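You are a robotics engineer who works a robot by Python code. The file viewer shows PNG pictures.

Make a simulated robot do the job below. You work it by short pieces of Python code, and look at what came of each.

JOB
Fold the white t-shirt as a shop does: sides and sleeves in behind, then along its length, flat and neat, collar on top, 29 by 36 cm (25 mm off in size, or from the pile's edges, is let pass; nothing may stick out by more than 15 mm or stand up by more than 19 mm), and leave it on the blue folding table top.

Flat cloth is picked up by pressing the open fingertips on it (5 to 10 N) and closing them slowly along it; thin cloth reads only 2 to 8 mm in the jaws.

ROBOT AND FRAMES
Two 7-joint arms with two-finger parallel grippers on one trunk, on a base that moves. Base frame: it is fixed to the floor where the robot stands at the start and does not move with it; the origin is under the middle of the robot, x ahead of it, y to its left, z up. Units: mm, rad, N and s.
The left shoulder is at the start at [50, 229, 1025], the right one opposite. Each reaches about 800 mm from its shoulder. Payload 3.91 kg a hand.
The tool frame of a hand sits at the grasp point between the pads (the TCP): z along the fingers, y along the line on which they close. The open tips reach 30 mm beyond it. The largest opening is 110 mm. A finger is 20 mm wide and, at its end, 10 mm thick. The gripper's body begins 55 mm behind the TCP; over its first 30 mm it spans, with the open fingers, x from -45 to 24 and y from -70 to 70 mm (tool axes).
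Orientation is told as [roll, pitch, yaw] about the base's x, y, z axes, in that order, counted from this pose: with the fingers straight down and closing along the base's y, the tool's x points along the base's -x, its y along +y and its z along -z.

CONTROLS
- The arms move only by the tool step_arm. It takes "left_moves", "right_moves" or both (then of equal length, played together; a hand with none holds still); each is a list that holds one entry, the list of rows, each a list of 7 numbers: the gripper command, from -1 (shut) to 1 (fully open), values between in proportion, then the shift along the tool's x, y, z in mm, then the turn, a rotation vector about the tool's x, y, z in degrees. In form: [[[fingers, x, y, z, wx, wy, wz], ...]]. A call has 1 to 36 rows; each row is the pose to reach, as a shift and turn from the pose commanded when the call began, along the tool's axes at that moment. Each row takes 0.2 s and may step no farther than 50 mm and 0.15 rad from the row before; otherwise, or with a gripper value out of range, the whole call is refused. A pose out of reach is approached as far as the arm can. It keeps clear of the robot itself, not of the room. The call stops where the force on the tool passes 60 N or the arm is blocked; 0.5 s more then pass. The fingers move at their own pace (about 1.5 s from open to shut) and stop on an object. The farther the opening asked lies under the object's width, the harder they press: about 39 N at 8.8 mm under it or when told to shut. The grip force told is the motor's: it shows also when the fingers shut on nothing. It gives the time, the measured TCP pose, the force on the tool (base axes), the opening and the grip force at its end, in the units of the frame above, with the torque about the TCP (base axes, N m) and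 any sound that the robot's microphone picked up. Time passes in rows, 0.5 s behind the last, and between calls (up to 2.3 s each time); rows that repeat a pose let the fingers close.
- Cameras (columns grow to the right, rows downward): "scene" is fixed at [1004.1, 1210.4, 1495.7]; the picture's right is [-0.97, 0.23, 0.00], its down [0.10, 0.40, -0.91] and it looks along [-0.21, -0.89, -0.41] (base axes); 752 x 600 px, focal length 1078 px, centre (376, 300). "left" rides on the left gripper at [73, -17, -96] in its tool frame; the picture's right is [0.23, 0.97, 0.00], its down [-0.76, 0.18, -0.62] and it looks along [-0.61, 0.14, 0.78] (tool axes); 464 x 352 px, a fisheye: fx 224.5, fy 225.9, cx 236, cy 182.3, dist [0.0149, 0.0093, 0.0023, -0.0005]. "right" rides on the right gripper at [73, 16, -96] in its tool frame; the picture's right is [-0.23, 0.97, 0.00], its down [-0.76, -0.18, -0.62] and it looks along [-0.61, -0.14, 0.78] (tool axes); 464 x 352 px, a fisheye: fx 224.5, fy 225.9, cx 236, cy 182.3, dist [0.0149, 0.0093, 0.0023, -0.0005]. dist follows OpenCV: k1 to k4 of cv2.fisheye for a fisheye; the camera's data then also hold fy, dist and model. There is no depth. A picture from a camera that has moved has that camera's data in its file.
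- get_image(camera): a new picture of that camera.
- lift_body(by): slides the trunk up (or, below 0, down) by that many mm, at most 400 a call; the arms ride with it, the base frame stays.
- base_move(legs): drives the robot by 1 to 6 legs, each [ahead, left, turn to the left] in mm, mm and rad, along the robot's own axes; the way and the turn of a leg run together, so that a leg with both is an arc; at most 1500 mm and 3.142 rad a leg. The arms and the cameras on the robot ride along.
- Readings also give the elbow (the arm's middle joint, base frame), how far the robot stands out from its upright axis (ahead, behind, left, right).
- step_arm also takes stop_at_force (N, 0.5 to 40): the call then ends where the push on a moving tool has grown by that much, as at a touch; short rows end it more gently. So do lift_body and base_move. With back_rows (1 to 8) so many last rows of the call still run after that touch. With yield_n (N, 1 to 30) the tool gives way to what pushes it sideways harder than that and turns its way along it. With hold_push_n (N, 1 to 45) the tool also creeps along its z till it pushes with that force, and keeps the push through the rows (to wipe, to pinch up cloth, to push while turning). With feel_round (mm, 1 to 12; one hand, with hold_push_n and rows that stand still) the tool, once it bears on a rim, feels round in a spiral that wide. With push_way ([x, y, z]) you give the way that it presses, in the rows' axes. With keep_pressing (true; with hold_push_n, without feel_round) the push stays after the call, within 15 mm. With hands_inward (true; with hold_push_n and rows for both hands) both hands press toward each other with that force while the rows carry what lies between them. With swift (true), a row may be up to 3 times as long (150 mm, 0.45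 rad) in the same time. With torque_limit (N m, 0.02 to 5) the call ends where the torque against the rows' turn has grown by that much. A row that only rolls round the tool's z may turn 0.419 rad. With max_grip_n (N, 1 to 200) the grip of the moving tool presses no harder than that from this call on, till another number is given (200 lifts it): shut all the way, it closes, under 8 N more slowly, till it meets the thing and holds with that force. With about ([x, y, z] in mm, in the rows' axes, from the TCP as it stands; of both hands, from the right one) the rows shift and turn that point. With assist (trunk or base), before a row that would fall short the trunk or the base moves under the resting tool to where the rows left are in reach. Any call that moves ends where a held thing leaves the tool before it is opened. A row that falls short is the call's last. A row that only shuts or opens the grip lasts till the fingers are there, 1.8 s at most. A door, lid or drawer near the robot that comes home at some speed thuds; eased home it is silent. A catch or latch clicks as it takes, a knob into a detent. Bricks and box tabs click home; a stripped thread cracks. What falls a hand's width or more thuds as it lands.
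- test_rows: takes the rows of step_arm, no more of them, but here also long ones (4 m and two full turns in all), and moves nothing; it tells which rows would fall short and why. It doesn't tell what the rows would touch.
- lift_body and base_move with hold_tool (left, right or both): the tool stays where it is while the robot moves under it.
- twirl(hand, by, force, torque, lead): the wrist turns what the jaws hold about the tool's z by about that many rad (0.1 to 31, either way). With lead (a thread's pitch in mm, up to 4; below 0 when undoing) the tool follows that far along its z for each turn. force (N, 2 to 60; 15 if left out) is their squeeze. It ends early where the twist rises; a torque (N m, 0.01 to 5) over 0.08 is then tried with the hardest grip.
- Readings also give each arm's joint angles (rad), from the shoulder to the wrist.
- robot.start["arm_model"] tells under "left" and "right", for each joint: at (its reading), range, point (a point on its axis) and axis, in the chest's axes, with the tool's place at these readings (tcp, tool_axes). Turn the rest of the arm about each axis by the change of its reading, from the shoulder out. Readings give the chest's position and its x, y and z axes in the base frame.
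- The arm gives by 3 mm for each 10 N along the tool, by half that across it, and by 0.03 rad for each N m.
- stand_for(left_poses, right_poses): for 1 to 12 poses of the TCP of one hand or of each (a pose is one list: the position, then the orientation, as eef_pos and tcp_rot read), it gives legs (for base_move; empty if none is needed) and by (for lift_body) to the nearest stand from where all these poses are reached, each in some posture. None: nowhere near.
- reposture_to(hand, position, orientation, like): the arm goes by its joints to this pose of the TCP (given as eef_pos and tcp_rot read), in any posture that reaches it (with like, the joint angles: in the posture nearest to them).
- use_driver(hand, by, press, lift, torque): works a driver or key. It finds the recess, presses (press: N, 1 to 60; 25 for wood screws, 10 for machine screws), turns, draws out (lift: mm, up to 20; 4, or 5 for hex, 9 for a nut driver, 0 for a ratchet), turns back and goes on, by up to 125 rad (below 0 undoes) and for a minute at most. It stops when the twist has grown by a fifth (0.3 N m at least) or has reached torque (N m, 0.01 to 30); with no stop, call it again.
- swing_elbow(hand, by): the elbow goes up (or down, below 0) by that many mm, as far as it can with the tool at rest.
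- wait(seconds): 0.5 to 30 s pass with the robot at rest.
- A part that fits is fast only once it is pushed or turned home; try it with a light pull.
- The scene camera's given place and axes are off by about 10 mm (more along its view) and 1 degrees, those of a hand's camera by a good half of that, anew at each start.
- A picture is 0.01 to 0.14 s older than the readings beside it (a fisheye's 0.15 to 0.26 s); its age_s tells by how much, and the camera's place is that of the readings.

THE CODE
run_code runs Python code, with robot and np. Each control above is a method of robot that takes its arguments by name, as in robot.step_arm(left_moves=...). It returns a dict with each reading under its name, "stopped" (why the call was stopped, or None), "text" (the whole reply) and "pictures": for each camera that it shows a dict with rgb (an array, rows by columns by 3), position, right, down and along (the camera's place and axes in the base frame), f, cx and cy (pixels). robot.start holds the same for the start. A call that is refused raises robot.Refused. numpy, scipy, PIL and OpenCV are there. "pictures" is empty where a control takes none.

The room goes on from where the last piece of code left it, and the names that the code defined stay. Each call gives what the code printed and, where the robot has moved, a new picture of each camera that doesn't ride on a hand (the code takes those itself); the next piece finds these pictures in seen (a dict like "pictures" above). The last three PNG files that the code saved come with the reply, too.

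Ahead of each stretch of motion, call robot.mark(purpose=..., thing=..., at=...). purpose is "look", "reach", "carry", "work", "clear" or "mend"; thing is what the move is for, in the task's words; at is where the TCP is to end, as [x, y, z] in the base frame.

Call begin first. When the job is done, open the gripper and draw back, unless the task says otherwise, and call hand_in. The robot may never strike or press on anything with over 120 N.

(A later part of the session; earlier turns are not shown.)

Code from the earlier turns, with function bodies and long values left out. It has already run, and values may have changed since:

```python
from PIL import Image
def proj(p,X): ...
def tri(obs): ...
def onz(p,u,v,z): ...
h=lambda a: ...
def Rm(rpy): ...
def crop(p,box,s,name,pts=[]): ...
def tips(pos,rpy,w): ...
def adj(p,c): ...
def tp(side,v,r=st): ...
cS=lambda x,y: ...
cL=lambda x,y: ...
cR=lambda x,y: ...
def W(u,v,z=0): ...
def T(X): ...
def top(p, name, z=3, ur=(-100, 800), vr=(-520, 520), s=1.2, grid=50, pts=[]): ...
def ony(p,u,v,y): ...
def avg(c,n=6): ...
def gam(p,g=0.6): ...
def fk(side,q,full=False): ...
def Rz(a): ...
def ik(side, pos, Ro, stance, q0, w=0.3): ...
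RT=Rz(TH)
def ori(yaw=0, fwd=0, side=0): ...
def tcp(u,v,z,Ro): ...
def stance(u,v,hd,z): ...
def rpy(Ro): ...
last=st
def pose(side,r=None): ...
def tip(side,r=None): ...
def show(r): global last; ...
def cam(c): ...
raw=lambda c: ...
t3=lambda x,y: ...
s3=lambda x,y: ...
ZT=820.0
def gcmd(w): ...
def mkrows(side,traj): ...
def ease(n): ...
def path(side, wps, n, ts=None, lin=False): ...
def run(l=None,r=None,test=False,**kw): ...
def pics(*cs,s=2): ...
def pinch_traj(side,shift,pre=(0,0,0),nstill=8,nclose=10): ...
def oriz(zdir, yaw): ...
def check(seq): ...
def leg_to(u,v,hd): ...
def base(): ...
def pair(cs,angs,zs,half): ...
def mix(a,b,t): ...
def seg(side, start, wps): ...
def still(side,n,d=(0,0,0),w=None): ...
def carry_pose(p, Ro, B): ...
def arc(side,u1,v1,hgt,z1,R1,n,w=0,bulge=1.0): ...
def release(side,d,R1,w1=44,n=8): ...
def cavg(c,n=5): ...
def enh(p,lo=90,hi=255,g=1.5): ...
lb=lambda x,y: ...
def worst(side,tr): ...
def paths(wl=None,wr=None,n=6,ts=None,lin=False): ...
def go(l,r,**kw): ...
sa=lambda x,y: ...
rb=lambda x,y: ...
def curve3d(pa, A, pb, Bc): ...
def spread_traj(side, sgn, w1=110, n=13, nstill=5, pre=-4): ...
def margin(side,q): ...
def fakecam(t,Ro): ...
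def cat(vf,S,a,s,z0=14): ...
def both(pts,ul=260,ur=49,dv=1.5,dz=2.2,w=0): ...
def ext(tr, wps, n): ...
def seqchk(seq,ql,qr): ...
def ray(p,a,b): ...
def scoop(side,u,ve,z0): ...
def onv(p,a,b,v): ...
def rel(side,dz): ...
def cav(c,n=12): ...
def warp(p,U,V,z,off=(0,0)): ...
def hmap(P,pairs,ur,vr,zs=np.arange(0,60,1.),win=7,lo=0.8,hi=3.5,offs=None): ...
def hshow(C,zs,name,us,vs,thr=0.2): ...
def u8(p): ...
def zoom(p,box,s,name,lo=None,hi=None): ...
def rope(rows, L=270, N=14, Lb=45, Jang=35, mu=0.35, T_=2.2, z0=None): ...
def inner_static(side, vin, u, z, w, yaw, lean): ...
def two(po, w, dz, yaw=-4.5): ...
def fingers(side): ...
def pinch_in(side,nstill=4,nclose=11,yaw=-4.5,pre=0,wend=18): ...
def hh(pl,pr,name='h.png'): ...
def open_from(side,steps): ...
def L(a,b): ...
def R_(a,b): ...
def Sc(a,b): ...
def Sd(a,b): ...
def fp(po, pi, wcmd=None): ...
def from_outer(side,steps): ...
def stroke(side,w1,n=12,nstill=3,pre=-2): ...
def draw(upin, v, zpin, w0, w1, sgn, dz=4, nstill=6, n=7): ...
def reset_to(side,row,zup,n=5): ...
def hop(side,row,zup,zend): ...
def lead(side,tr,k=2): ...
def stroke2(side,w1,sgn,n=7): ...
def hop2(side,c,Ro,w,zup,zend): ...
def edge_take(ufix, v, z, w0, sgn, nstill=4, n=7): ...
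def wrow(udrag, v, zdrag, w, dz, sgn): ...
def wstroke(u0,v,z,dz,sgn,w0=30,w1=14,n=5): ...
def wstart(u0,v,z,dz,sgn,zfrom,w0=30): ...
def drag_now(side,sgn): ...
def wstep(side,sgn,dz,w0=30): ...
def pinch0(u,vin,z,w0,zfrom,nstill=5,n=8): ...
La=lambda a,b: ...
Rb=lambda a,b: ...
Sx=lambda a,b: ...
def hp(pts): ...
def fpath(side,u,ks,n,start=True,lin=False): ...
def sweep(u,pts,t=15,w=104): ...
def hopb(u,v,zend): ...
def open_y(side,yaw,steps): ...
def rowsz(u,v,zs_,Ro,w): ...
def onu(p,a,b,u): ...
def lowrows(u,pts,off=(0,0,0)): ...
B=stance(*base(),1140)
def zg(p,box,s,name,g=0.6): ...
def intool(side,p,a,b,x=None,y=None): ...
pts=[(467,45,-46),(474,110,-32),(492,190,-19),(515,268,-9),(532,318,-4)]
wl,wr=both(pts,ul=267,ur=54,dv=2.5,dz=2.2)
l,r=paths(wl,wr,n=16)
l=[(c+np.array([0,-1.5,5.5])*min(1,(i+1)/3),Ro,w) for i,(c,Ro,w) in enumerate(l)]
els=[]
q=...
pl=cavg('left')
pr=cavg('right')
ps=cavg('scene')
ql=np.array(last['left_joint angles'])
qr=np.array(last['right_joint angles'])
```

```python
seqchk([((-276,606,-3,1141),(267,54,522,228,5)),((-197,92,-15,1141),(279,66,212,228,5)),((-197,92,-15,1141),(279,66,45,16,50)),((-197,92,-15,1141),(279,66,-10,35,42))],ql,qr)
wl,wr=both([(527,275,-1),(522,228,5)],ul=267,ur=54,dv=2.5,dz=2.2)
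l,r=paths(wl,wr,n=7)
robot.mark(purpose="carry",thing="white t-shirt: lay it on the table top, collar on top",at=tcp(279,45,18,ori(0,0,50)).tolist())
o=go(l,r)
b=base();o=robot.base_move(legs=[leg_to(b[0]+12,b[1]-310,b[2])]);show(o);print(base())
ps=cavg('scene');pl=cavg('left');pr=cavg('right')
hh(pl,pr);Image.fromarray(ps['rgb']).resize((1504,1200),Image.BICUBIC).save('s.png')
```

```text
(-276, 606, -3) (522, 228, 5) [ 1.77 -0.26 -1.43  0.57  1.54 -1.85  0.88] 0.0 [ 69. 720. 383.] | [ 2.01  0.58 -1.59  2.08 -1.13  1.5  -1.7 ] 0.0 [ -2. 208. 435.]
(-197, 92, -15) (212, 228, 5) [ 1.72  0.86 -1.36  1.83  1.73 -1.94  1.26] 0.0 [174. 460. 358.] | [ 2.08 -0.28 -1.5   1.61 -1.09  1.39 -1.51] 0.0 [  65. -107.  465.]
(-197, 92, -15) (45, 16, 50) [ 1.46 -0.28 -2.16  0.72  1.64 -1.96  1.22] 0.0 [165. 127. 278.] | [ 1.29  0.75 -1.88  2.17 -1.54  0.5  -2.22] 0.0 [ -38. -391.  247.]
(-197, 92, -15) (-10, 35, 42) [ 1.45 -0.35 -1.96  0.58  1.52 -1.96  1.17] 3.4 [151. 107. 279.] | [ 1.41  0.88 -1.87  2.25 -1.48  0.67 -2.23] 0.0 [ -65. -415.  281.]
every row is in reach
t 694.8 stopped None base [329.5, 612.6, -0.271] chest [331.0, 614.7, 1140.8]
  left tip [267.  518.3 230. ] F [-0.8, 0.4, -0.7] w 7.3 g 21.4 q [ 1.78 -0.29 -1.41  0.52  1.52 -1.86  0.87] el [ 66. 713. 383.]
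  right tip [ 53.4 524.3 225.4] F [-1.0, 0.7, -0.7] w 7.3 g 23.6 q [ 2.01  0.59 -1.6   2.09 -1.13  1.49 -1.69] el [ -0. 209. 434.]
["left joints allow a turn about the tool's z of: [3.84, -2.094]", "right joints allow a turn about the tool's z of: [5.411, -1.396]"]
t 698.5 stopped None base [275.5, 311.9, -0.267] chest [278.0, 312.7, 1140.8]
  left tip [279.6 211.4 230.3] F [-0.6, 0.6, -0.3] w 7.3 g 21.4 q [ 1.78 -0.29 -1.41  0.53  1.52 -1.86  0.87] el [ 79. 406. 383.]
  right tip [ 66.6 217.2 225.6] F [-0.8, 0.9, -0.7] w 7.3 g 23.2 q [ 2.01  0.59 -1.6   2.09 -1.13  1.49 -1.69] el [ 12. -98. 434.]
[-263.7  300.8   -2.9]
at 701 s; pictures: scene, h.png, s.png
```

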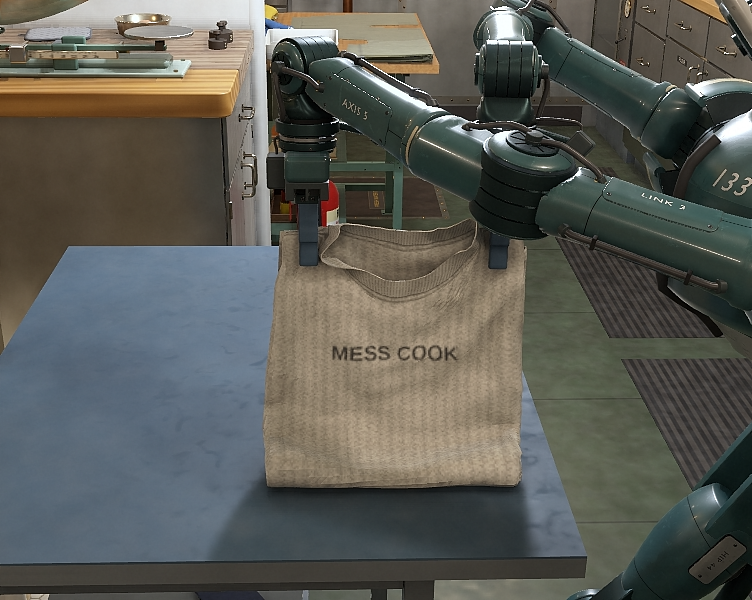

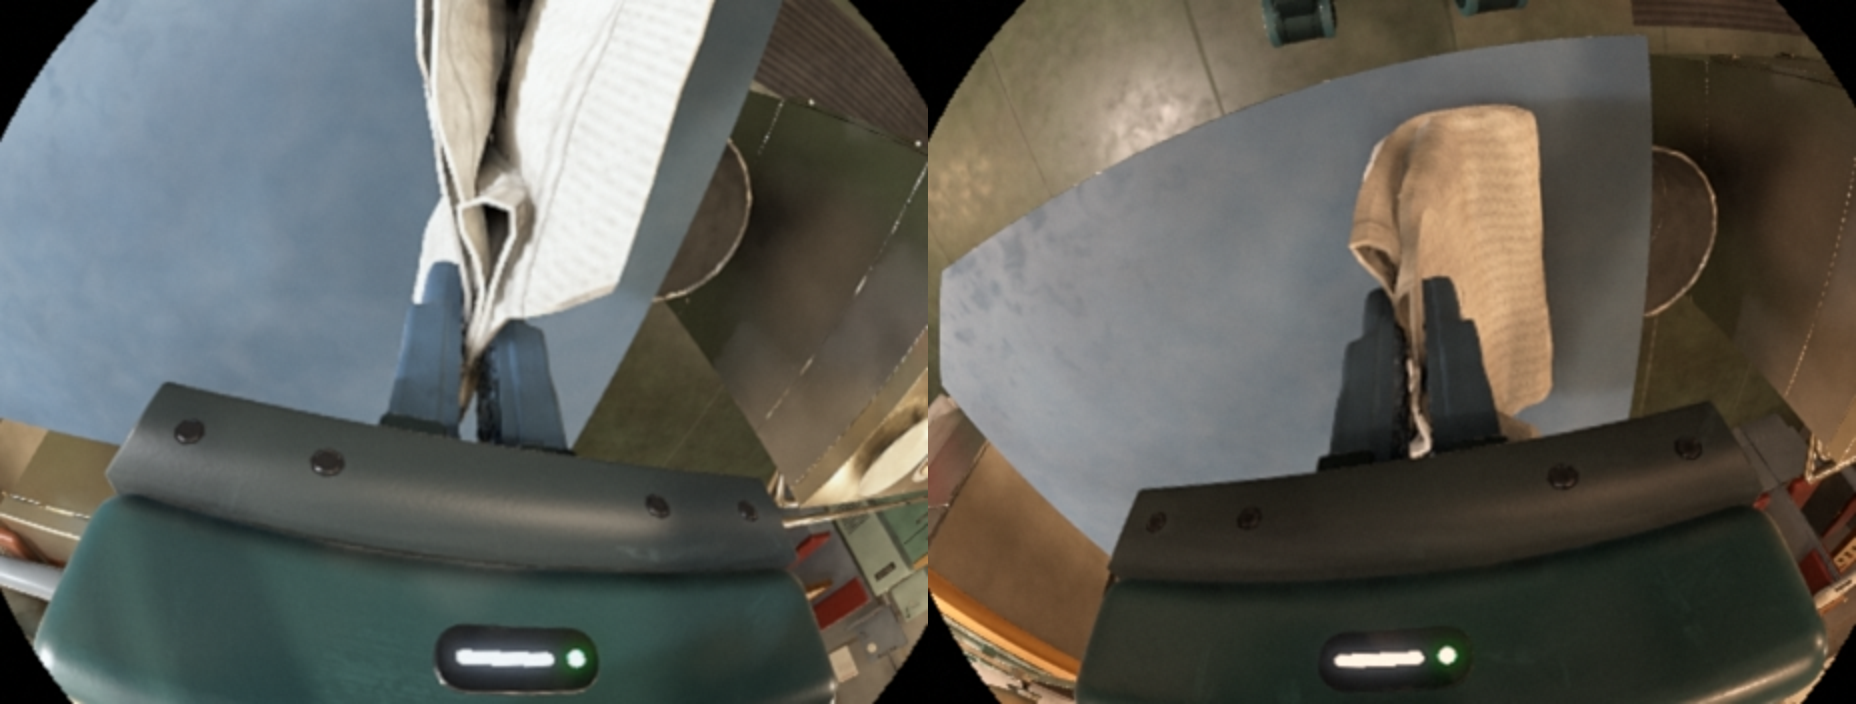

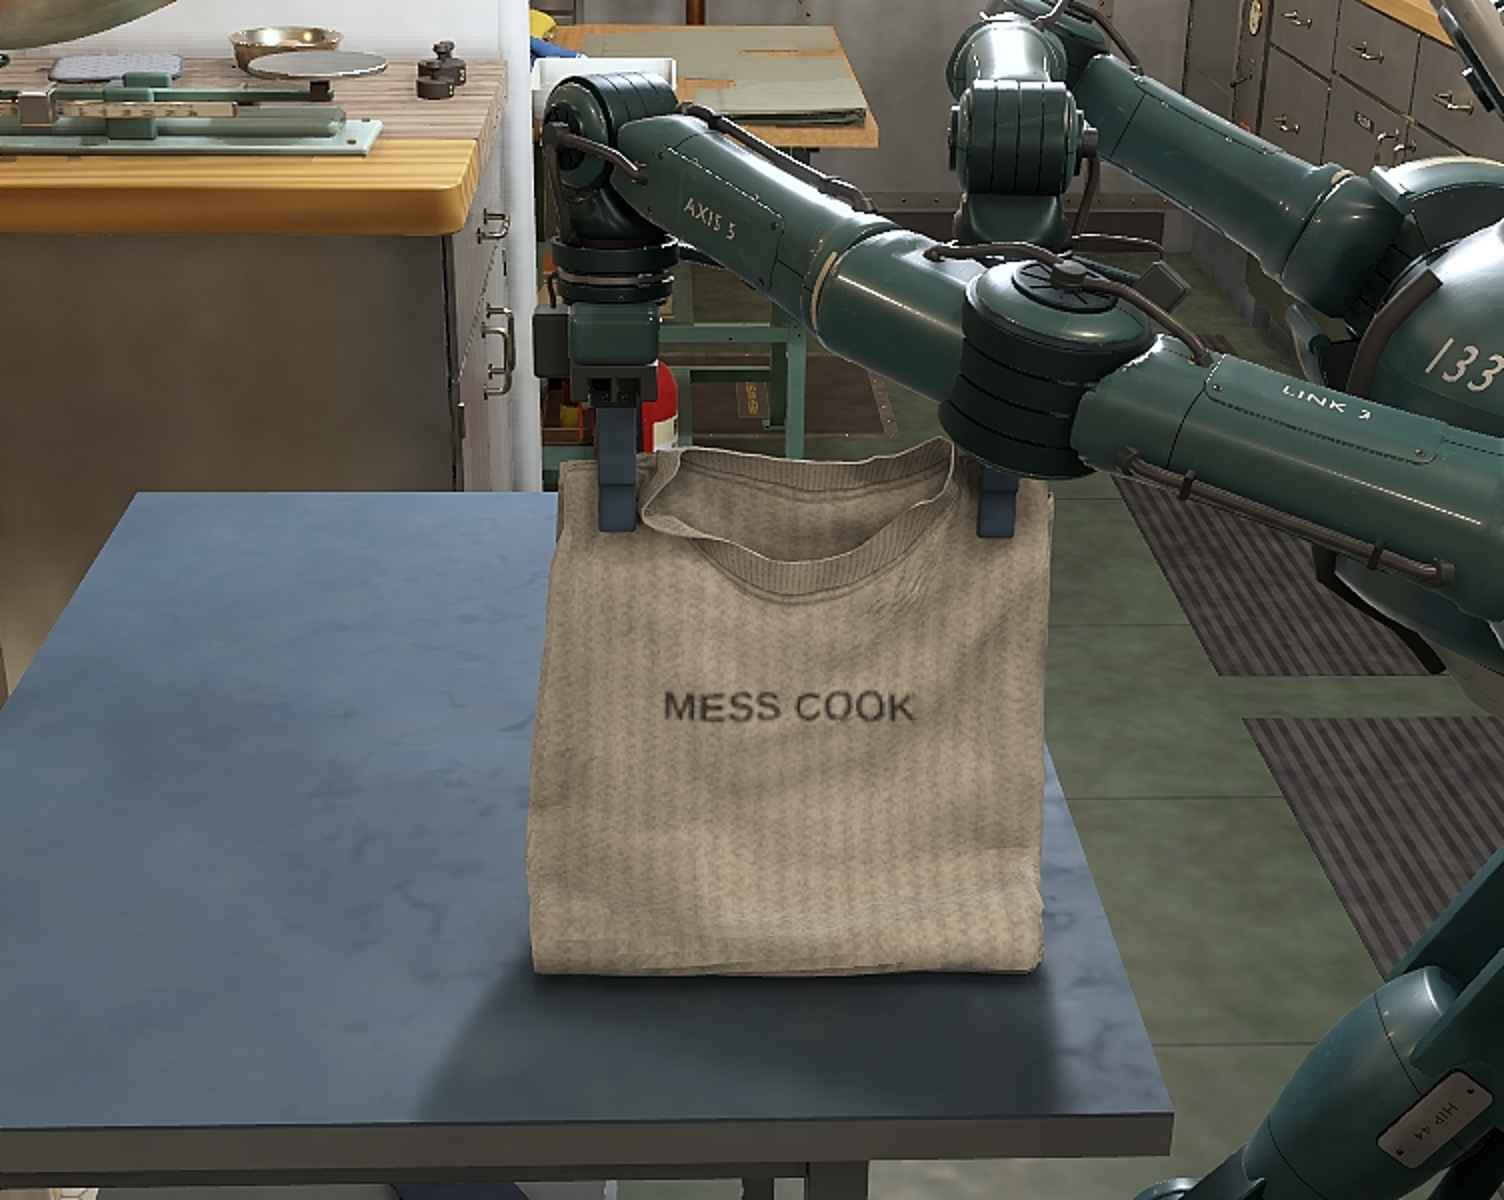

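```python
print([T(onz(pr,a,b,ZT+14)).round() for a,b in [(302,58),(307,100),(311,150),(312,190),(270,52)]])
ql=np.array([1.72,0.86,-1.36,1.83,1.73,-1.94,1.26]);qr=np.array([2.08,-0.28,-1.5,1.61,-1.09,1.39,-1.51])
for st in [(-195,80,-14,1141),(-195,70,-12,1141),(-195,55,-9,1141)]:
  seqchk([(st,(279,66,v,z,t)) for v,z,t in [(217,226,5),(140,170,20),(70,100,38),(24,16,50),(-4,26,45),(-26,32,38),(-45,70,20)]],ql,qr);print()
```

```text
[array([ 54., 338.,  14.]), array([124., 338.,  14.]), array([223., 338.,  14.]), array([324., 337.,  14.]), array([ 36., 290.,  14.])]
(-195, 80, -14) (217, 226, 5) [ 1.72  0.89 -1.36  1.84  1.72 -1.94  1.22] 0.0 [165. 462. 356.] | [ 2.08 -0.32 -1.5   1.57 -1.09  1.39 -1.5 ] 0.0 [  69. -102.  464.]
(-195, 80, -14) (140, 170, 20) [ 1.72  0.52 -1.59  1.68  1.64 -1.96  1.39] 0.0 [210. 357. 361.] | [ 1.89  0.09 -1.61  2.05 -1.34  1.07 -1.44] 0.0 [  82. -233.  419.]
(-195, 80, -14) (70, 100, 38) [ 1.68  0.07 -1.9   1.27  1.66 -1.96  1.39] 0.0 [210. 217. 349.] | [ 1.61  0.54 -1.8   2.3  -1.63  0.73 -1.64] 0.0 [  32. -359.  329.]
(-195, 80, -14) (24, 16, 50) [ 1.44 -0.35 -2.19  0.62  1.65 -1.96  1.17] 0.7 [153. 103. 273.] | [ 1.29  0.8  -1.89  2.19 -1.52  0.49 -2.25] 0.0 [ -39. -410.  252.]
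(-195, 80, -14) (-4, 26, 45) [ 1.44 -0.35 -2.03  0.61  1.55 -1.96  1.18] 3.9 [152. 102. 276.] | [ 1.37  0.86 -1.89  2.24 -1.52  0.59 -2.22] 0.0 [ -51. -421.  272.]
(-195, 80, -14) (-26, 32, 38) [ 1.44 -0.35 -1.89  0.59  1.48 -1.93  1.17] 0.0 [152. 101. 277.] | [ 1.46  0.88 -1.9   2.28 -1.57  0.7  -2.12] 0.0 [ -52. -425.  291.]
(-195, 80, -14) (-45, 70, 20) [ 1.55 -0.1  -1.7   1.    1.54 -1.79  1.34] 0.0 [193. 166. 311.] | [ 1.7   0.74 -1.88  2.35 -1.58  1.01 -1.82] 0.0 [ -15. -401.  345.]

(-195, 70, -12) (217, 226, 5) [ 1.72  0.87 -1.36  1.82  1.71 -1.94  1.19] 0.0 [156. 458. 357.] | [ 2.09 -0.32 -1.51  1.56 -1.09  1.39 -1.48] 0.0 [  75. -102.  464.]
(-195, 70, -12) (140, 170, 20) [ 1.71  0.5  -1.58  1.67  1.63 -1.96  1.36] 0.0 [201. 355. 361.] | [ 1.9   0.08 -1.62  2.05 -1.34  1.06 -1.4 ] 0.0 [  93. -231.  421.]
(-195, 70, -12) (70, 100, 38) [ 1.68  0.05 -1.89  1.26  1.65 -1.96  1.37] 0.0 [203. 216. 348.] | [ 1.62  0.53 -1.81  2.31 -1.68  0.72 -1.56] 0.0 [  47. -360.  331.]
(-195, 70, -12) (24, 16, 50) [ 1.44 -0.35 -2.15  0.65  1.61 -1.96  1.17] 2.2 [151. 105. 273.] | [ 1.33  0.79 -1.95  2.22 -1.6   0.44 -2.15] 0.0 [ -20. -414.  259.]
(-195, 70, -12) (-4, 26, 45) [ 1.44 -0.35 -2.    0.64  1.52 -1.96  1.17] 5.5 [151. 104. 276.] | [ 1.41  0.86 -1.95  2.27 -1.58  0.54 -2.13] 0.0 [ -32. -426.  279.]
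(-195, 70, -12) (-26, 32, 38) [ 1.41 -0.35 -1.81  0.61  1.38 -1.96  1.16] 0.9 [149. 103. 271.] | [ 1.5   0.88 -1.96  2.31 -1.62  0.66 -2.04] 0.0 [ -34. -430.  298.]
(-195, 70, -12) (-45, 70, 20) [ 1.5  -0.12 -1.61  1.    1.44 -1.84  1.32] 0.0 [188. 165. 298.] | [ 1.74  0.73 -1.92  2.37 -1.59  0.97 -1.75] 0.0 [   2. -404.  354.]

(-195, 55, -9) (217, 226, 5) [ 1.72  0.83 -1.36  1.78  1.7  -1.93  1.13] 0.0 [142. 451. 358.] | [ 2.09 -0.32 -1.52  1.53 -1.09  1.39 -1.45] 0.0 [  83. -102.  464.]
(-195, 55, -9) (140, 170, 20) [ 1.71  0.47 -1.58  1.64  1.61 -1.96  1.31] 0.0 [188. 351. 360.] | [ 1.92  0.08 -1.63  2.05 -1.36  1.05 -1.34] 0.0 [ 107. -229.  425.]
(-195, 55, -9) (70, 100, 38) [ 1.67  0.02 -1.88  1.25  1.62 -1.96  1.33] 0.0 [194. 213. 347.] | [ 1.63  0.53 -1.82  2.34 -1.76  0.72 -1.45] 0.0 [  71. -360.  333.]
(-195, 55, -9) (24, 16, 50) [ 1.44 -0.35 -2.11  0.68  1.55 -1.96  1.16] 4.6 [149. 108. 272.] | [ 1.4   0.78 -2.05  2.25 -1.77  0.35 -1.93] 0.0 [  12. -417.  273.]
(-195, 55, -9) (-4, 26, 45) [ 1.43 -0.35 -1.96  0.68  1.46 -1.96  1.17] 7.9 [148. 107. 275.] | [ 1.49  0.84 -2.06  2.3  -1.71  0.45 -1.96] 0.0 [  -1. -430.  294.]
(-195, 55, -9) (-26, 32, 38) [ 1.41 -0.35 -1.78  0.66  1.34 -1.96  1.16] 3.5 [147. 106. 270.] | [ 1.58  0.86 -2.06  2.35 -1.72  0.58 -1.89] 0.0 [  -4. -434.  313.]
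(-195, 55, -9) (-45, 70, 20) [ 1.48 -0.14 -1.59  1.    1.41 -1.85  1.29] 0.0 [179. 163. 294.] | [ 1.82  0.71 -2.01  2.4  -1.62  0.9  -1.65] 0.0 [  28. -403.  373.]
at 701 s; pictures: none, as the robot has not moved
```

```python
o=robot.base_move(legs=[leg_to(-197,80,-14)],hold_tool='both');show(o);print(base())
wl,wr=both([(140,170,20),(82,100,38),(54,50,47),(45,18,50)],ul=279.5,ur=66,dv=2.5,dz=2.2)
l,r=paths(wl,wr,n=15)
o=go(l,r)
ps=cavg('scene');pl=cavg('left');pr=cavg('right')
hh(pl,pr);crop(ps,(240,280,560,520),4,'a.png')
```

```text
t 705.2 stopped None base [292.8, 122.1, -0.428] chest [294.7, 120.3, 1140.2]
  left tip [278.  212.  230.4] F [-0.6, 0.3, -0.6] w 7.3 g 21.4 q [ 1.66  0.69 -1.27  1.72  1.66 -1.99  1.26] el [177. 457. 348.]
  right tip [ 65.5 217.9 224.8] F [-0.3, 1.1, -0.7] w 7.3 g 23.4 q [ 2.06 -0.17 -1.52  1.7  -1.1   1.39 -1.48] el [  73. -103.  463.]
[-206.1  119.1  -12.1]
left hand would fall short: row 14, 15 (row 14: joint 2, 6 at its end (1 is at the shoulder); short by 15.0 mm and 0.017 rad; no clear posture reaches the last pose from here; it does with the base 0.0 mm ahead and -200.0 to the left; with assist the robot looks for a place from which the rows are in reach)
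Traceback (most recent call last):
  File "code243", line 4, in <module>
    o=go(l,r)
  File "code42", line 14, in go
    if 'every row' not in o['text']: raise RuntimeError('not in reach')
                                     ^^^^^^^^^^^^^^^^^^^^^^^^^^^^^^^^^^
RuntimeError: not in reach
at 706 s; pictures: scene
```

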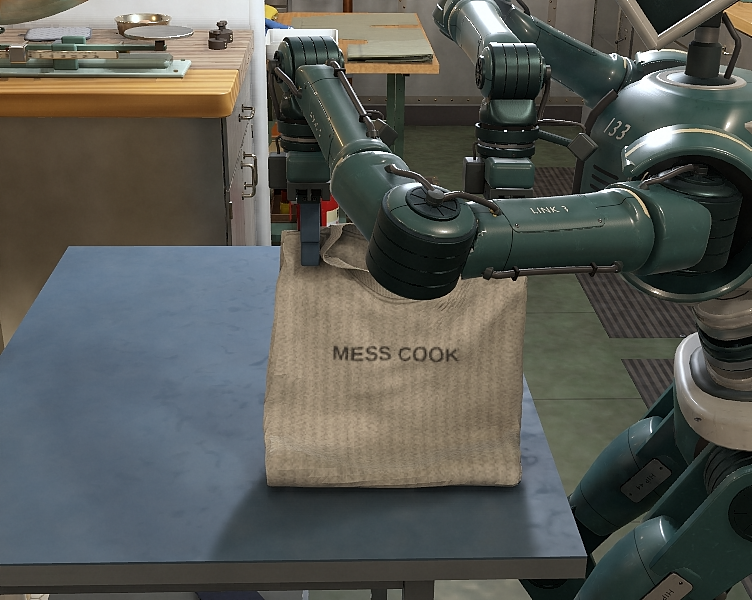

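```python
wl,wr=both([(140,170,17),(88,108,33)],ul=279.5,ur=66,dv=2.5,dz=2.2)
l,r=paths(wl,wr,n=9)
o=go(l,r)
o=robot.base_move(legs=[leg_to(-197,62,-14)],hold_tool='both');show(o);print(base(),[x for x in o['text'].split('\n') if not x.startswith(('left_','right_','time_s','chest','robot x','trunk','stands'))])
wl,wr=both([(56,54,45),(45,18,50)],ul=279.5,ur=66,dv=2.5,dz=2.2)
l,r=paths(wl,wr,n=7)
o=go(l,r)
ps=cavg('scene');pl=cavg('left');pr=cavg('right')
hh(pl,pr);crop(ps,(240,280,560,520),4,'a.png')
```

```text
every row is in reach
t 708.0 stopped None base [292.8, 122.1, -0.428] chest [294.8, 120.0, 1140.2]
  left tip [279.6  85.5 110.2] F [-0.1, 0.4, -0.3] w 7.3 g 21.8 q [ 1.78 -0.03 -2.    1.17  1.8  -1.83  1.31] el [185. 240. 376.]
  right tip [ 65.6  89.5 105.8] F [-0.1, 0.9, -0.5] w 7.3 g 23.2 q [ 1.66  0.58 -1.77  2.31 -1.58  0.83 -1.65] el [  27. -324.  340.]
["left joints allow a turn about the tool's z of: [4.189, -1.745]", "right joints allow a turn about the tool's z of: [4.538, -1.222]"]
t 710.4 stopped None base [293.4, 62.7, -0.462] chest [290.9, 62.5, 1143.6]
  left tip [279.9  86.4 110.4] F [-0.4, 0.3, -0.3] w 7.3 g 21.4 q [ 1.82  0.21 -2.    1.46  1.77 -1.8   1.4 ] el [211. 243. 390.]
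  right tip [ 66.   90.6 106.2] F [-0.5, 1.0, -0.7] w 7.3 g 23.3 q [ 1.64  0.33 -1.75  2.23 -1.68  0.83 -1.46] el [  68. -327.  341.]
[-192.7   61.2  -14.1] []
every row is in reach
t 712.2 stopped None base [293.3, 62.6, -0.462] chest [290.8, 62.4, 1143.7]
  left tip [279.5  41.9  20.8] F [-0.1, 0.3, 0.6] w 7.3 g 21.5 q [ 1.52 -0.19 -2.16  0.91  1.66 -1.93  1.28] el [183. 126. 296.]
  right tip [66.5 46.6 15.7] F [-0.6, 1.0, 0.6] w 7.3 g 22.9 q [ 1.32  0.64 -1.94  2.17 -1.73  0.43 -1.97] el [   0. -399.  253.]
["left joints allow a turn about the tool's z of: [4.189, -1.745]", "right joints allow a turn about the tool's z of: [5.061, -2.269]"]
at 713 s; pictures: scene, h.png, a.png
```

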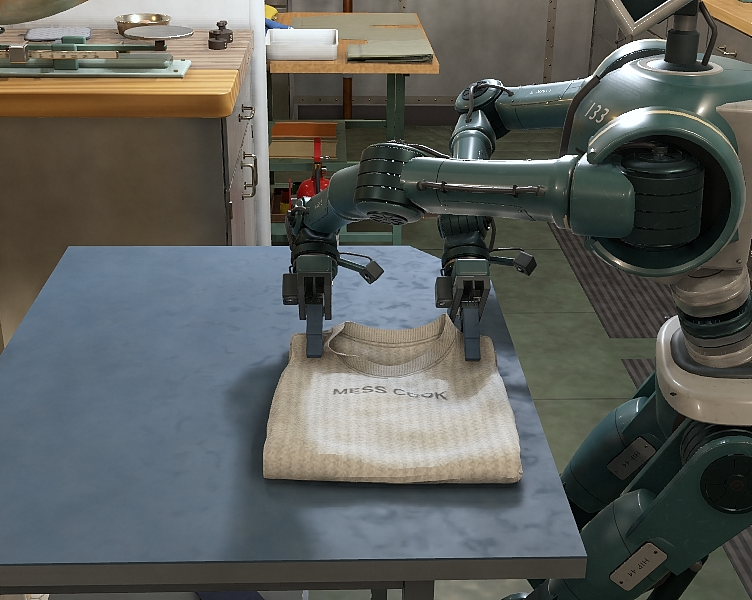

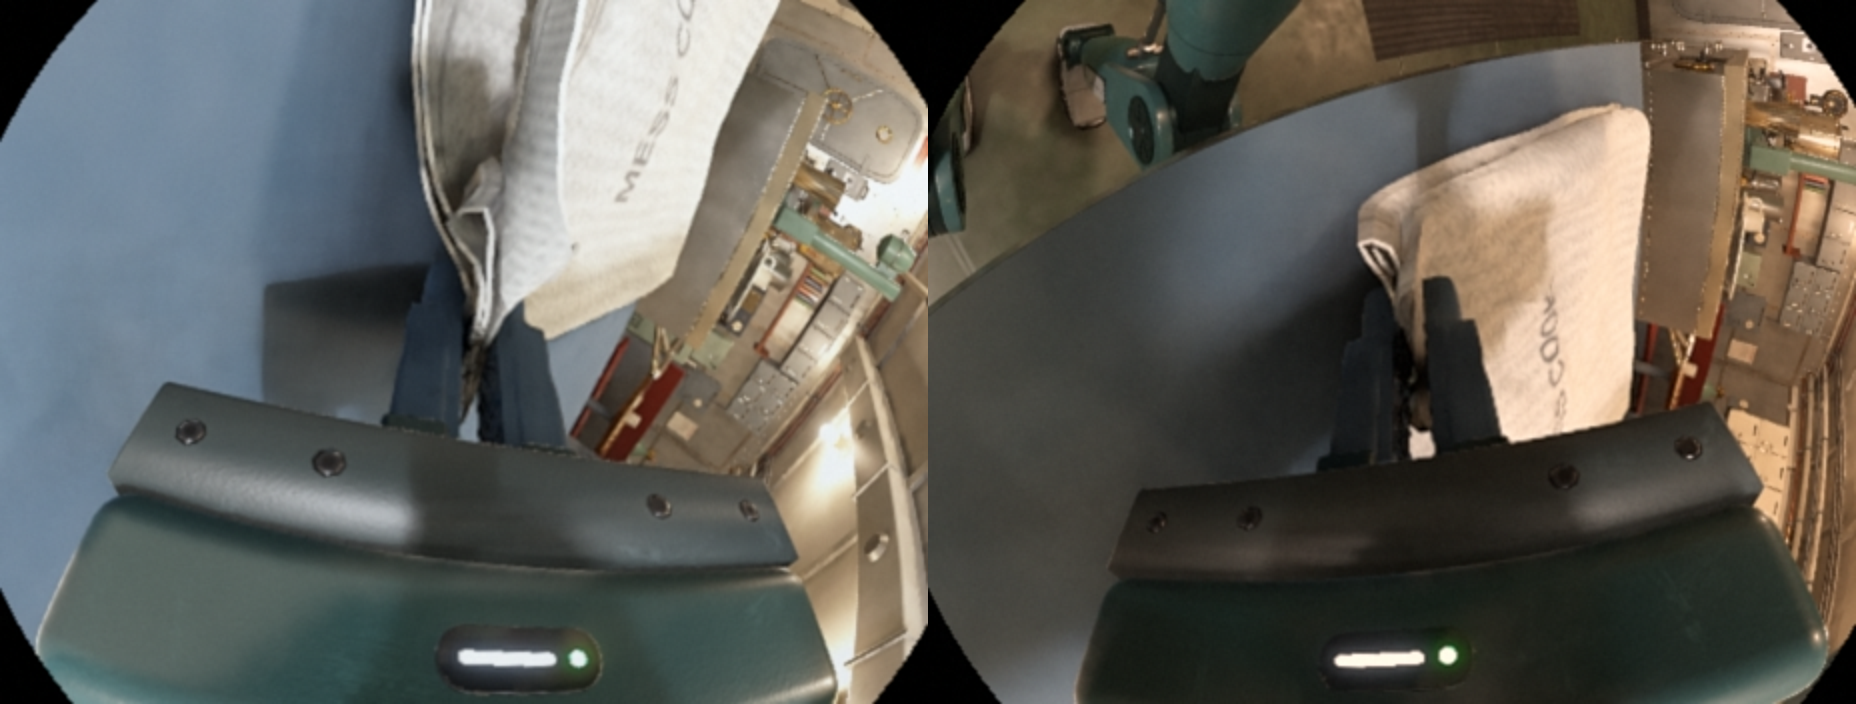

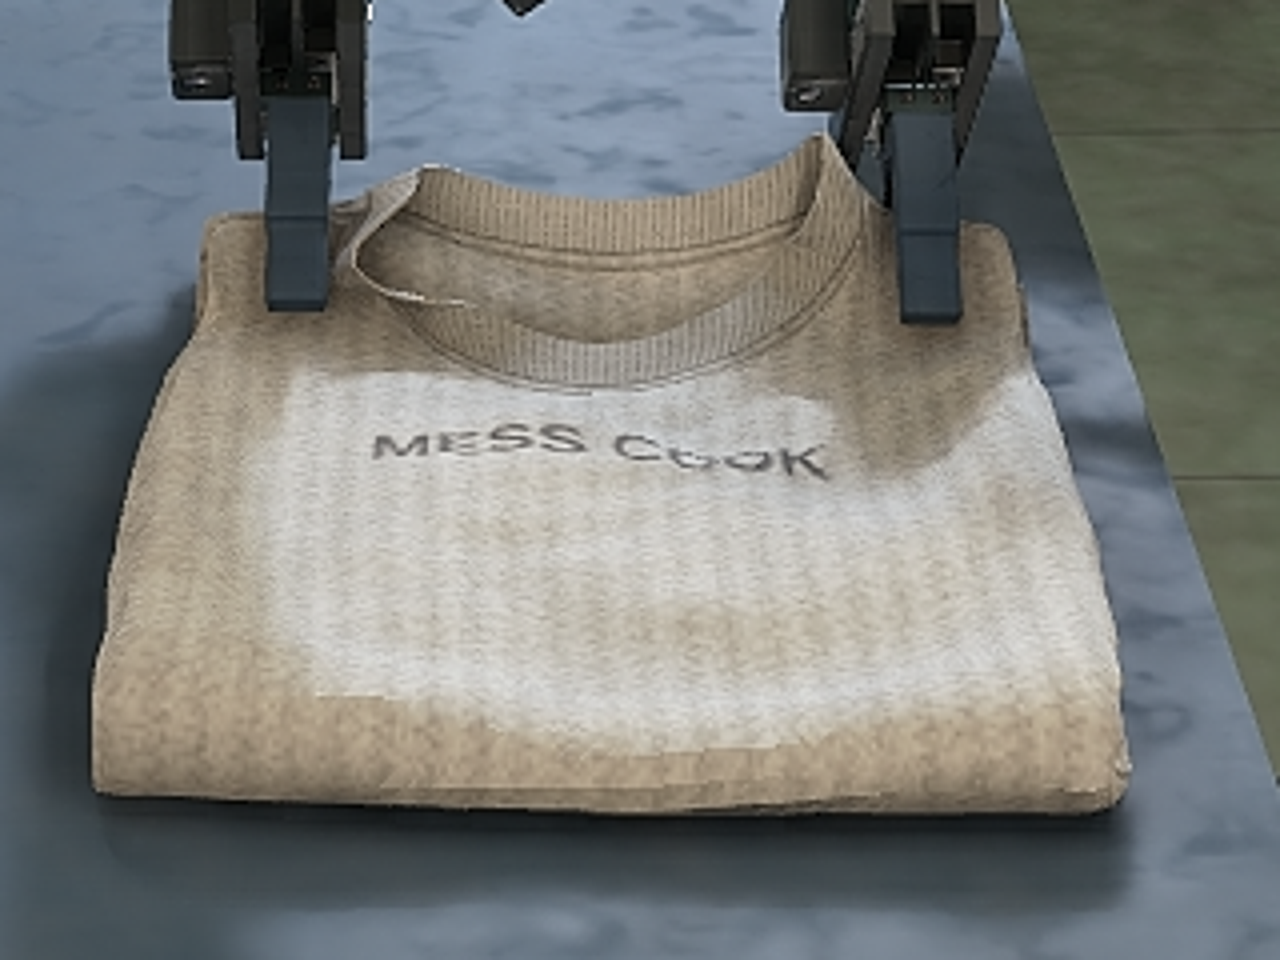

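```python
for a,b in [(264,478),(300,480),(390,483),(470,483),(520,481)]: print([tuple(float(x) for x in T(onz(ps,a,b,ZT+z)).round()[:2]) for z in (0,4,8)])
for nm,a,b in [('fartip',345,322),('backmid',395,330),('neartip',445.5,313.5),('farsh',320,332),('nearsh',464,332),('farcorner',293,335),('nearcorner',488,337)]:
    print(nm,[tuple(float(x) for x in onv(ps,a,b,v)) for v in (0,12,24)])
zg(pl,(195,0,345,200),6,'a.png');zg(pr,(200,40,380,230),6,'b.png')
print([onu(pl,a,b,u) for a,b,u in [(283,128,240),(283,128,246),(283,128,252)]])
```

```text
[(332.0, 294.0), (332.0, 300.0), (331.0, 306.0)]
[(291.0, 299.0), (291.0, 305.0), (291.0, 311.0)]
[(189.0, 308.0), (190.0, 314.0), (190.0, 320.0)]
[(99.0, 311.0), (100.0, 317.0), (100.0, 323.0)]
[(41.0, 309.0), (43.0, 315.0), (44.0, 321.0)]
fartip [(235.9, 0.0, 57.2), (236.0, 12.0, 62.8), (236.1, 24.0, 68.5)]
backmid [(167.1, 0.0, 44.2), (167.8, 12.0, 49.9), (168.6, 24.0, 55.7)]
neartip [(98.1, 0.0, 68.4), (99.5, 12.0, 73.9), (100.8, 24.0, 79.4)]
farsh [(270.3, 0.0, 42.5), (270.1, 12.0, 48.2), (269.9, 24.0, 54.0)]
nearsh [(71.6, 0.0, 39.9), (73.2, 12.0, 45.7), (74.7, 24.0, 51.5)]
farcorner [(307.4, 0.0, 38.4), (306.9, 12.0, 44.2), (306.4, 24.0, 49.9)]
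nearcorner [(37.8, 0.0, 31.8), (39.7, 12.0, 37.6), (41.6, 24.0, 43.5)]
[array([240. ,  13.6,  59.7]), array([246. ,  28.2,  53.8]), array([252. ,  42.9,  48. ])]
at 713 s; pictures: a.png, b.png
```

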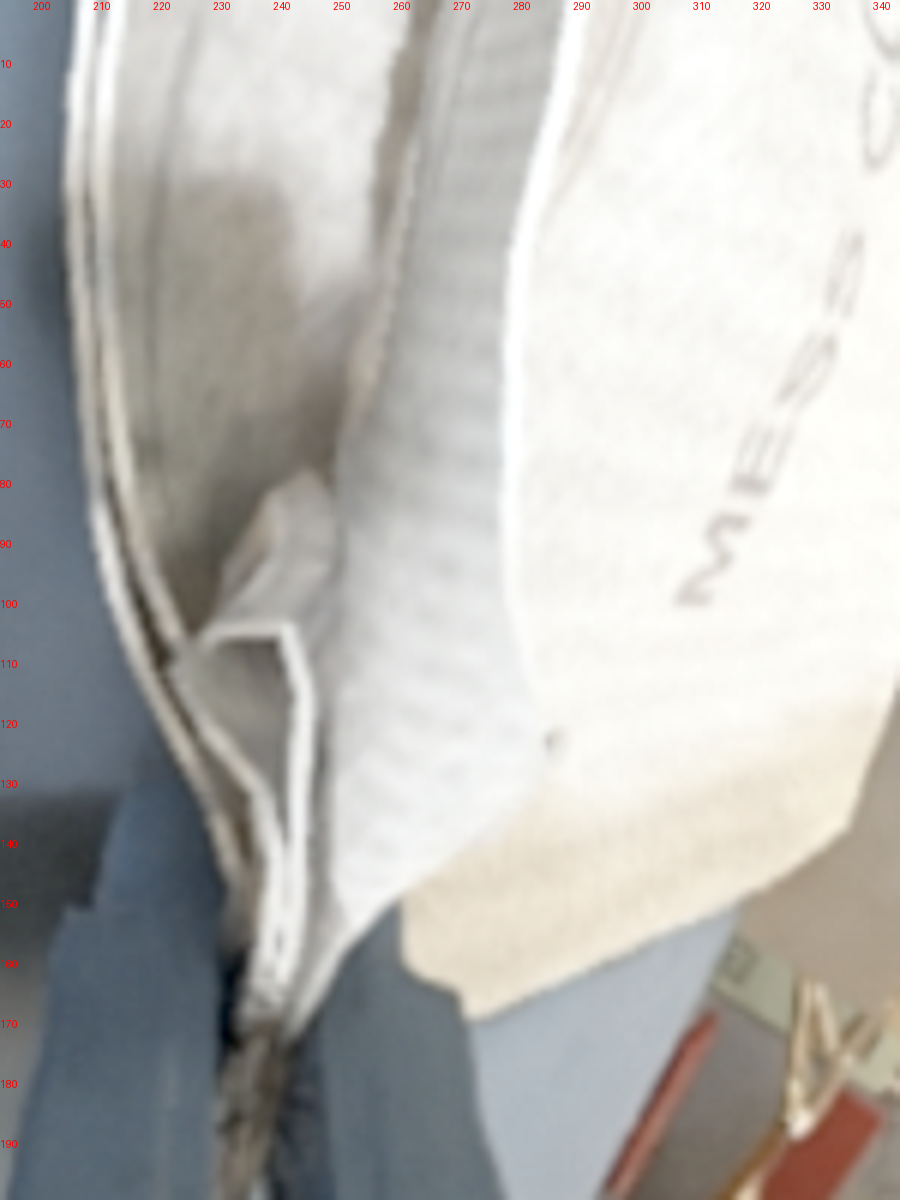

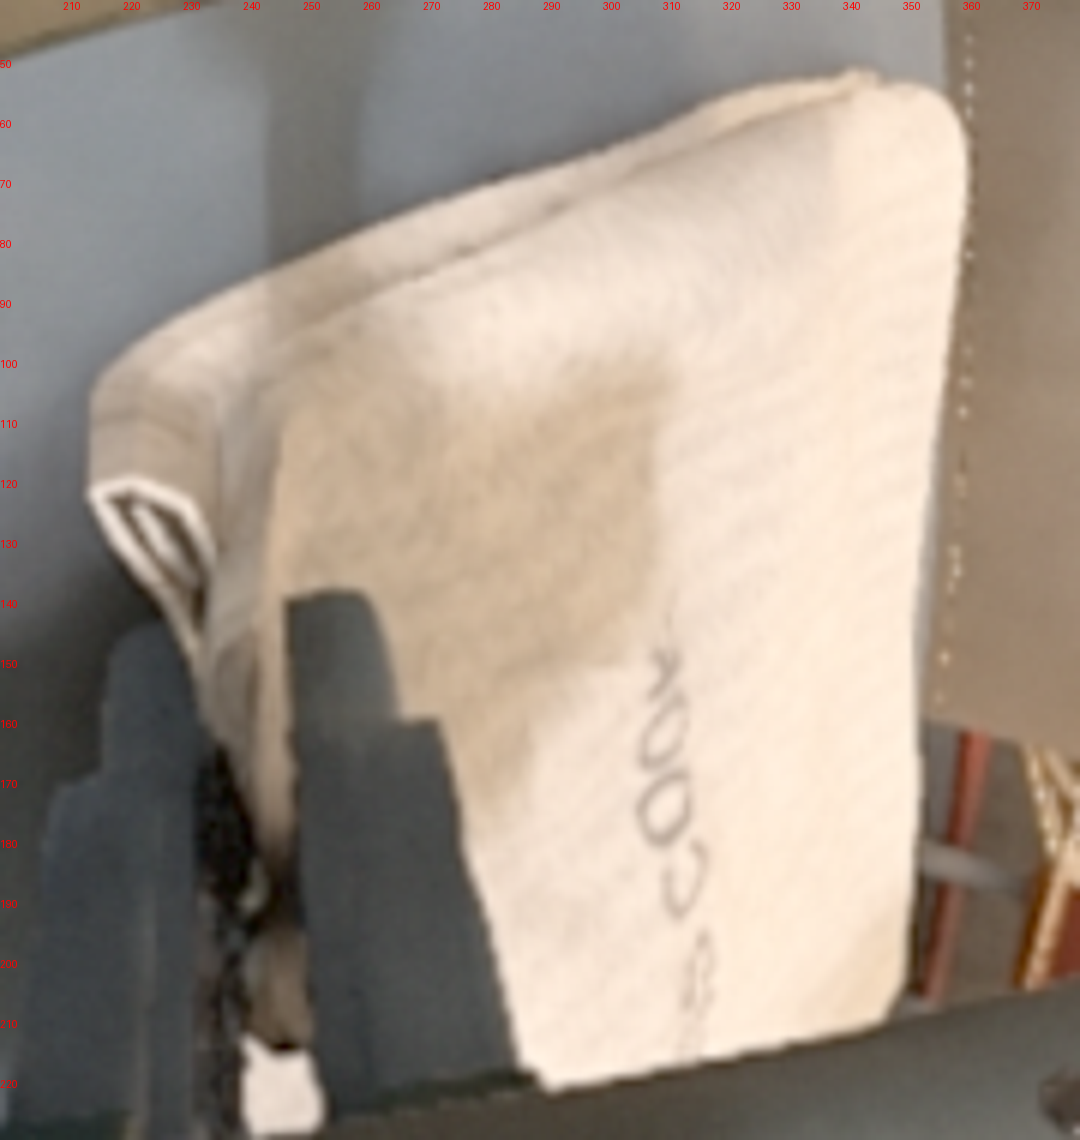

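```python
yv=RT.T@ori(0,0,50)[:,1]
def rel2(side,dz):
    p=tip(side);Ra=pose(side)[1];u=p[0]
    tr=[(p+yv*(w-7)/2+[0,0,-1.5],Ra,w) for w in (16,24,28,28)]
    q=tr[-1][0]
    return ext(tr,[(q+[0,-24,0],ori(0,0,47),28),(q+[0,-54,1],ori(0,0,40),28),((u,-42,60+dz),ori(0,0,24),24),((u,15,140+dz),ori(0,0,3),14)],15)
l=rel2('left',2);r=rel2('right',-2)
robot.mark(purpose="clear",thing="white t-shirt",at=tcp(*l[-1][0],l[-1][1]).tolist())
o=go(l,r)
ps=cavg('scene');pl=cavg('left');pr=cavg('right')
hh(pl,pr);crop(ps,(240,280,560,520),4,'a.png')
```

```text
every row is in reach
t 716.9 stopped None base [293.3, 62.6, -0.462] chest [290.9, 62.2, 1143.6]
  left tip [278.6  15.  142. ] F [-0.2, 0.2, -0.1] w 14.0 g 0.1 q [ 1.82  0.38 -1.78  1.59  1.78 -1.51  1.42] el [212. 295. 391.]
  right tip [ 66.3  16.2 138. ] F [-0.7, 1.0, -0.5] w 15.4 g 0.0 q [ 1.95  0.2  -1.74  2.15 -1.3   1.24 -1.51] el [  65. -286.  434.]
["left joints allow a turn about the tool's z of: [4.363, -1.571]", "right joints allow a turn about the tool's z of: [5.061, -1.571]"]
at 717 s; pictures: scene, h.png, a.png
```

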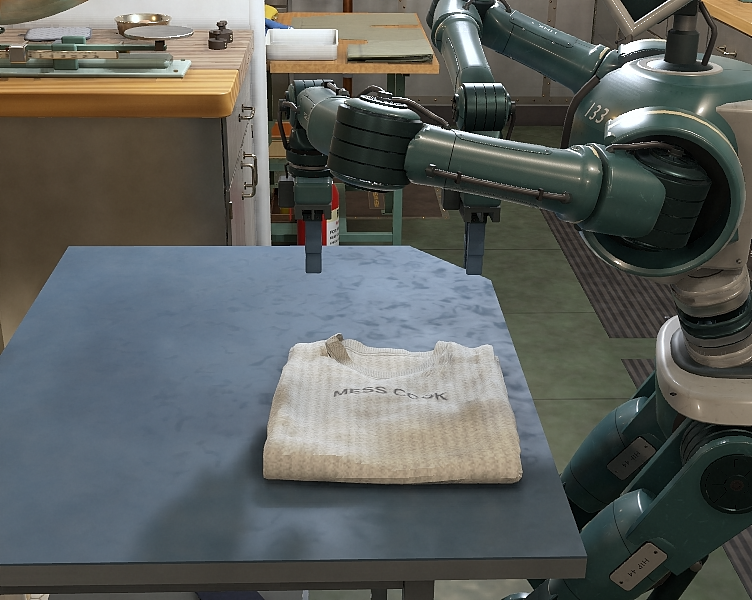

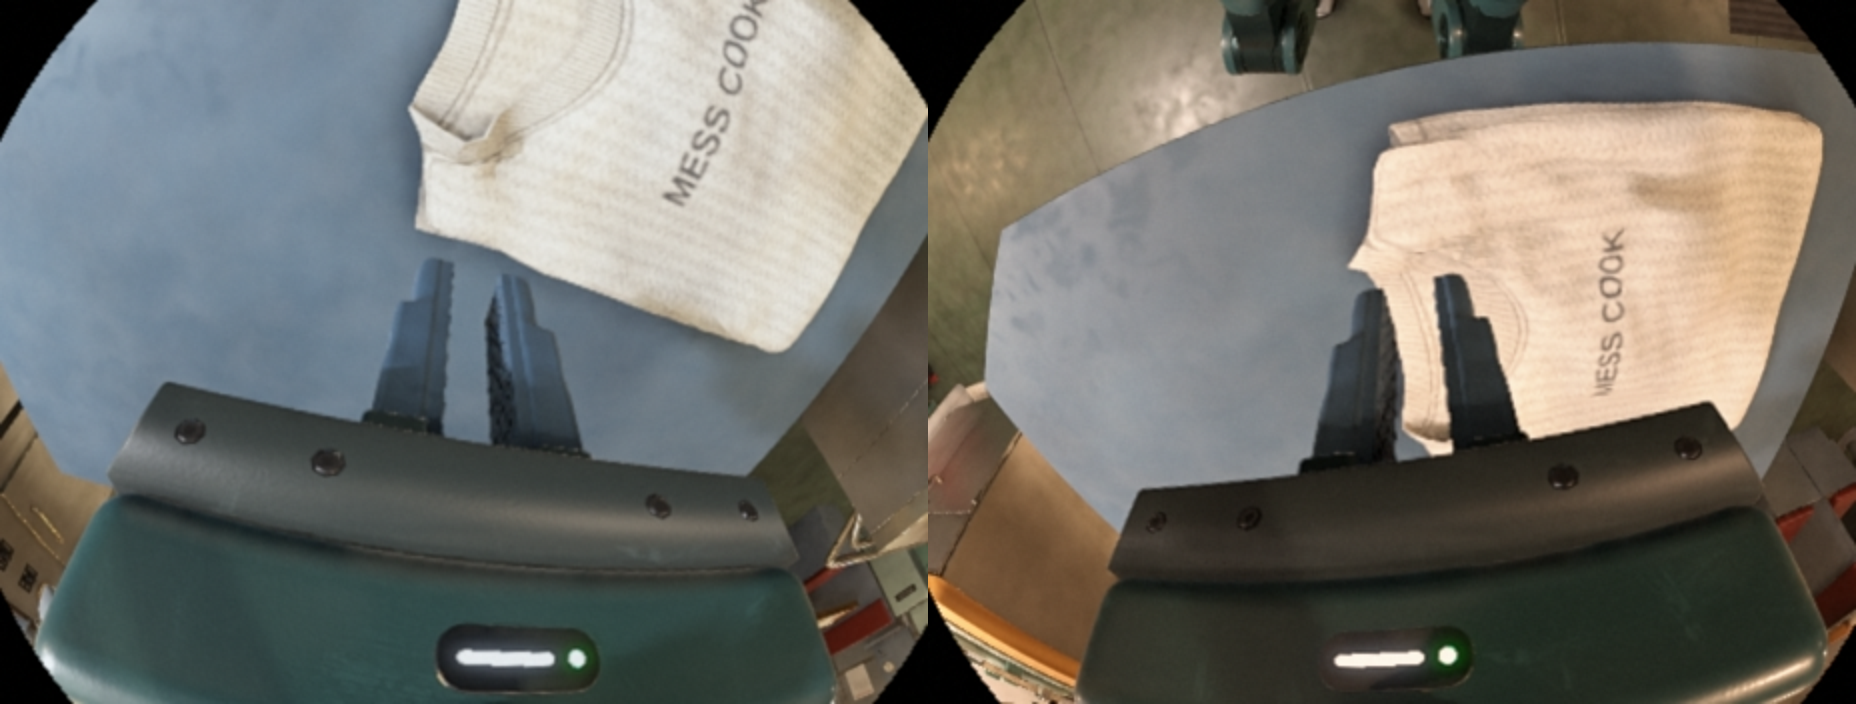

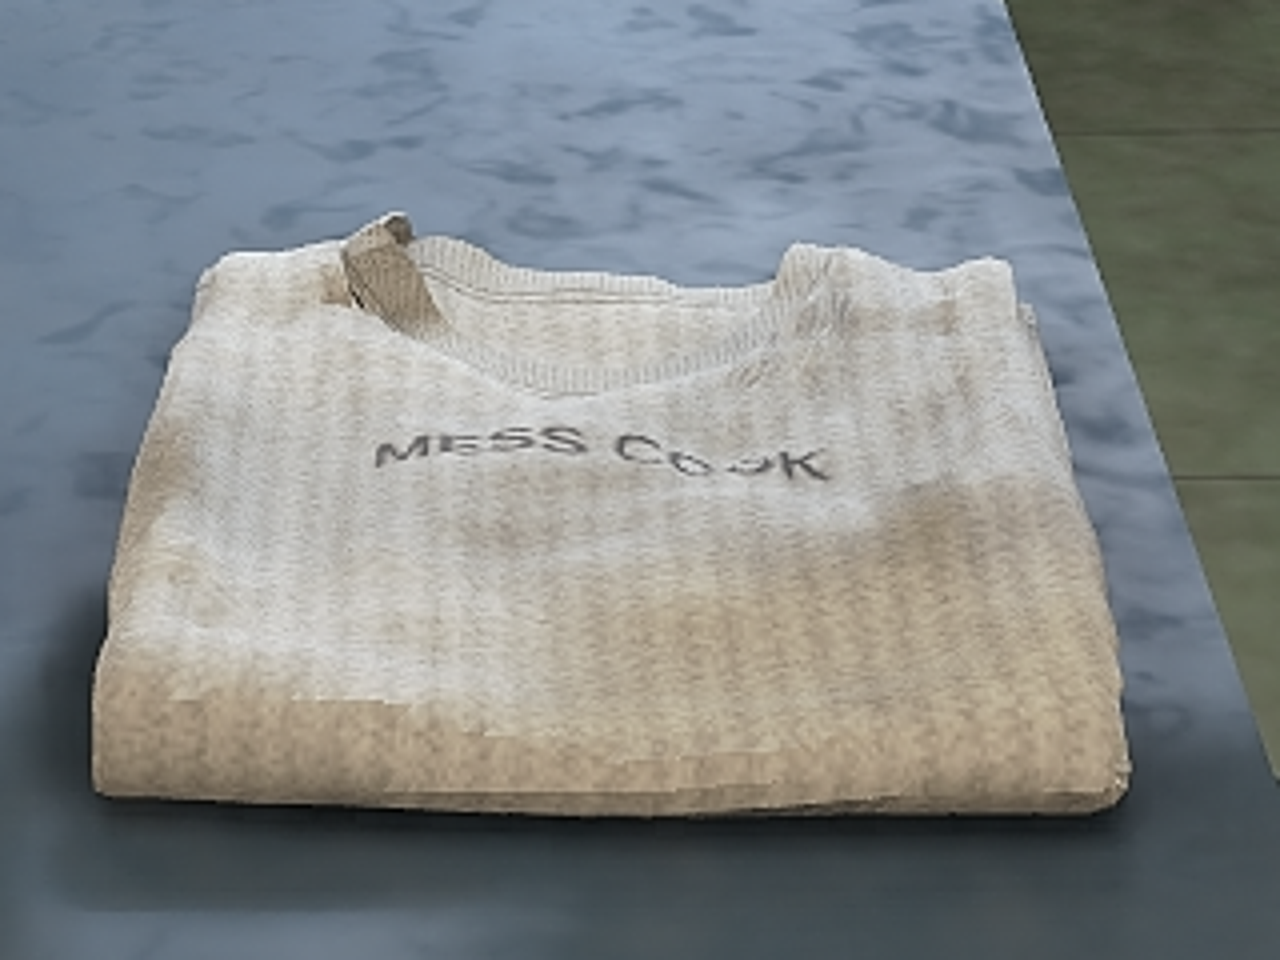

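```python
pl=cavg('left',8);pr=cavg('right',8);ps=cavg('scene',8)
top(pr,'b.png',z=16,ur=(0,370),vr=(-60,380),s=2.4,grid=20);top(pl,'c.png',z=16,ur=(0,370),vr=(-60,380),s=2.4,grid=20)
zs=np.arange(0,60,1.)
us,vs,C=hmap([pl,pr,ps],[(0,1),(0,2),(1,2)],(20,350),(-40,350),zs)
Z,q=hshow(C[:,1]+C[:,2]+0.5*C[:,0],zs,'a.png',us,vs,thr=0.3)
```

```text
at 717 s; pictures: b.png, c.png, a.png
```

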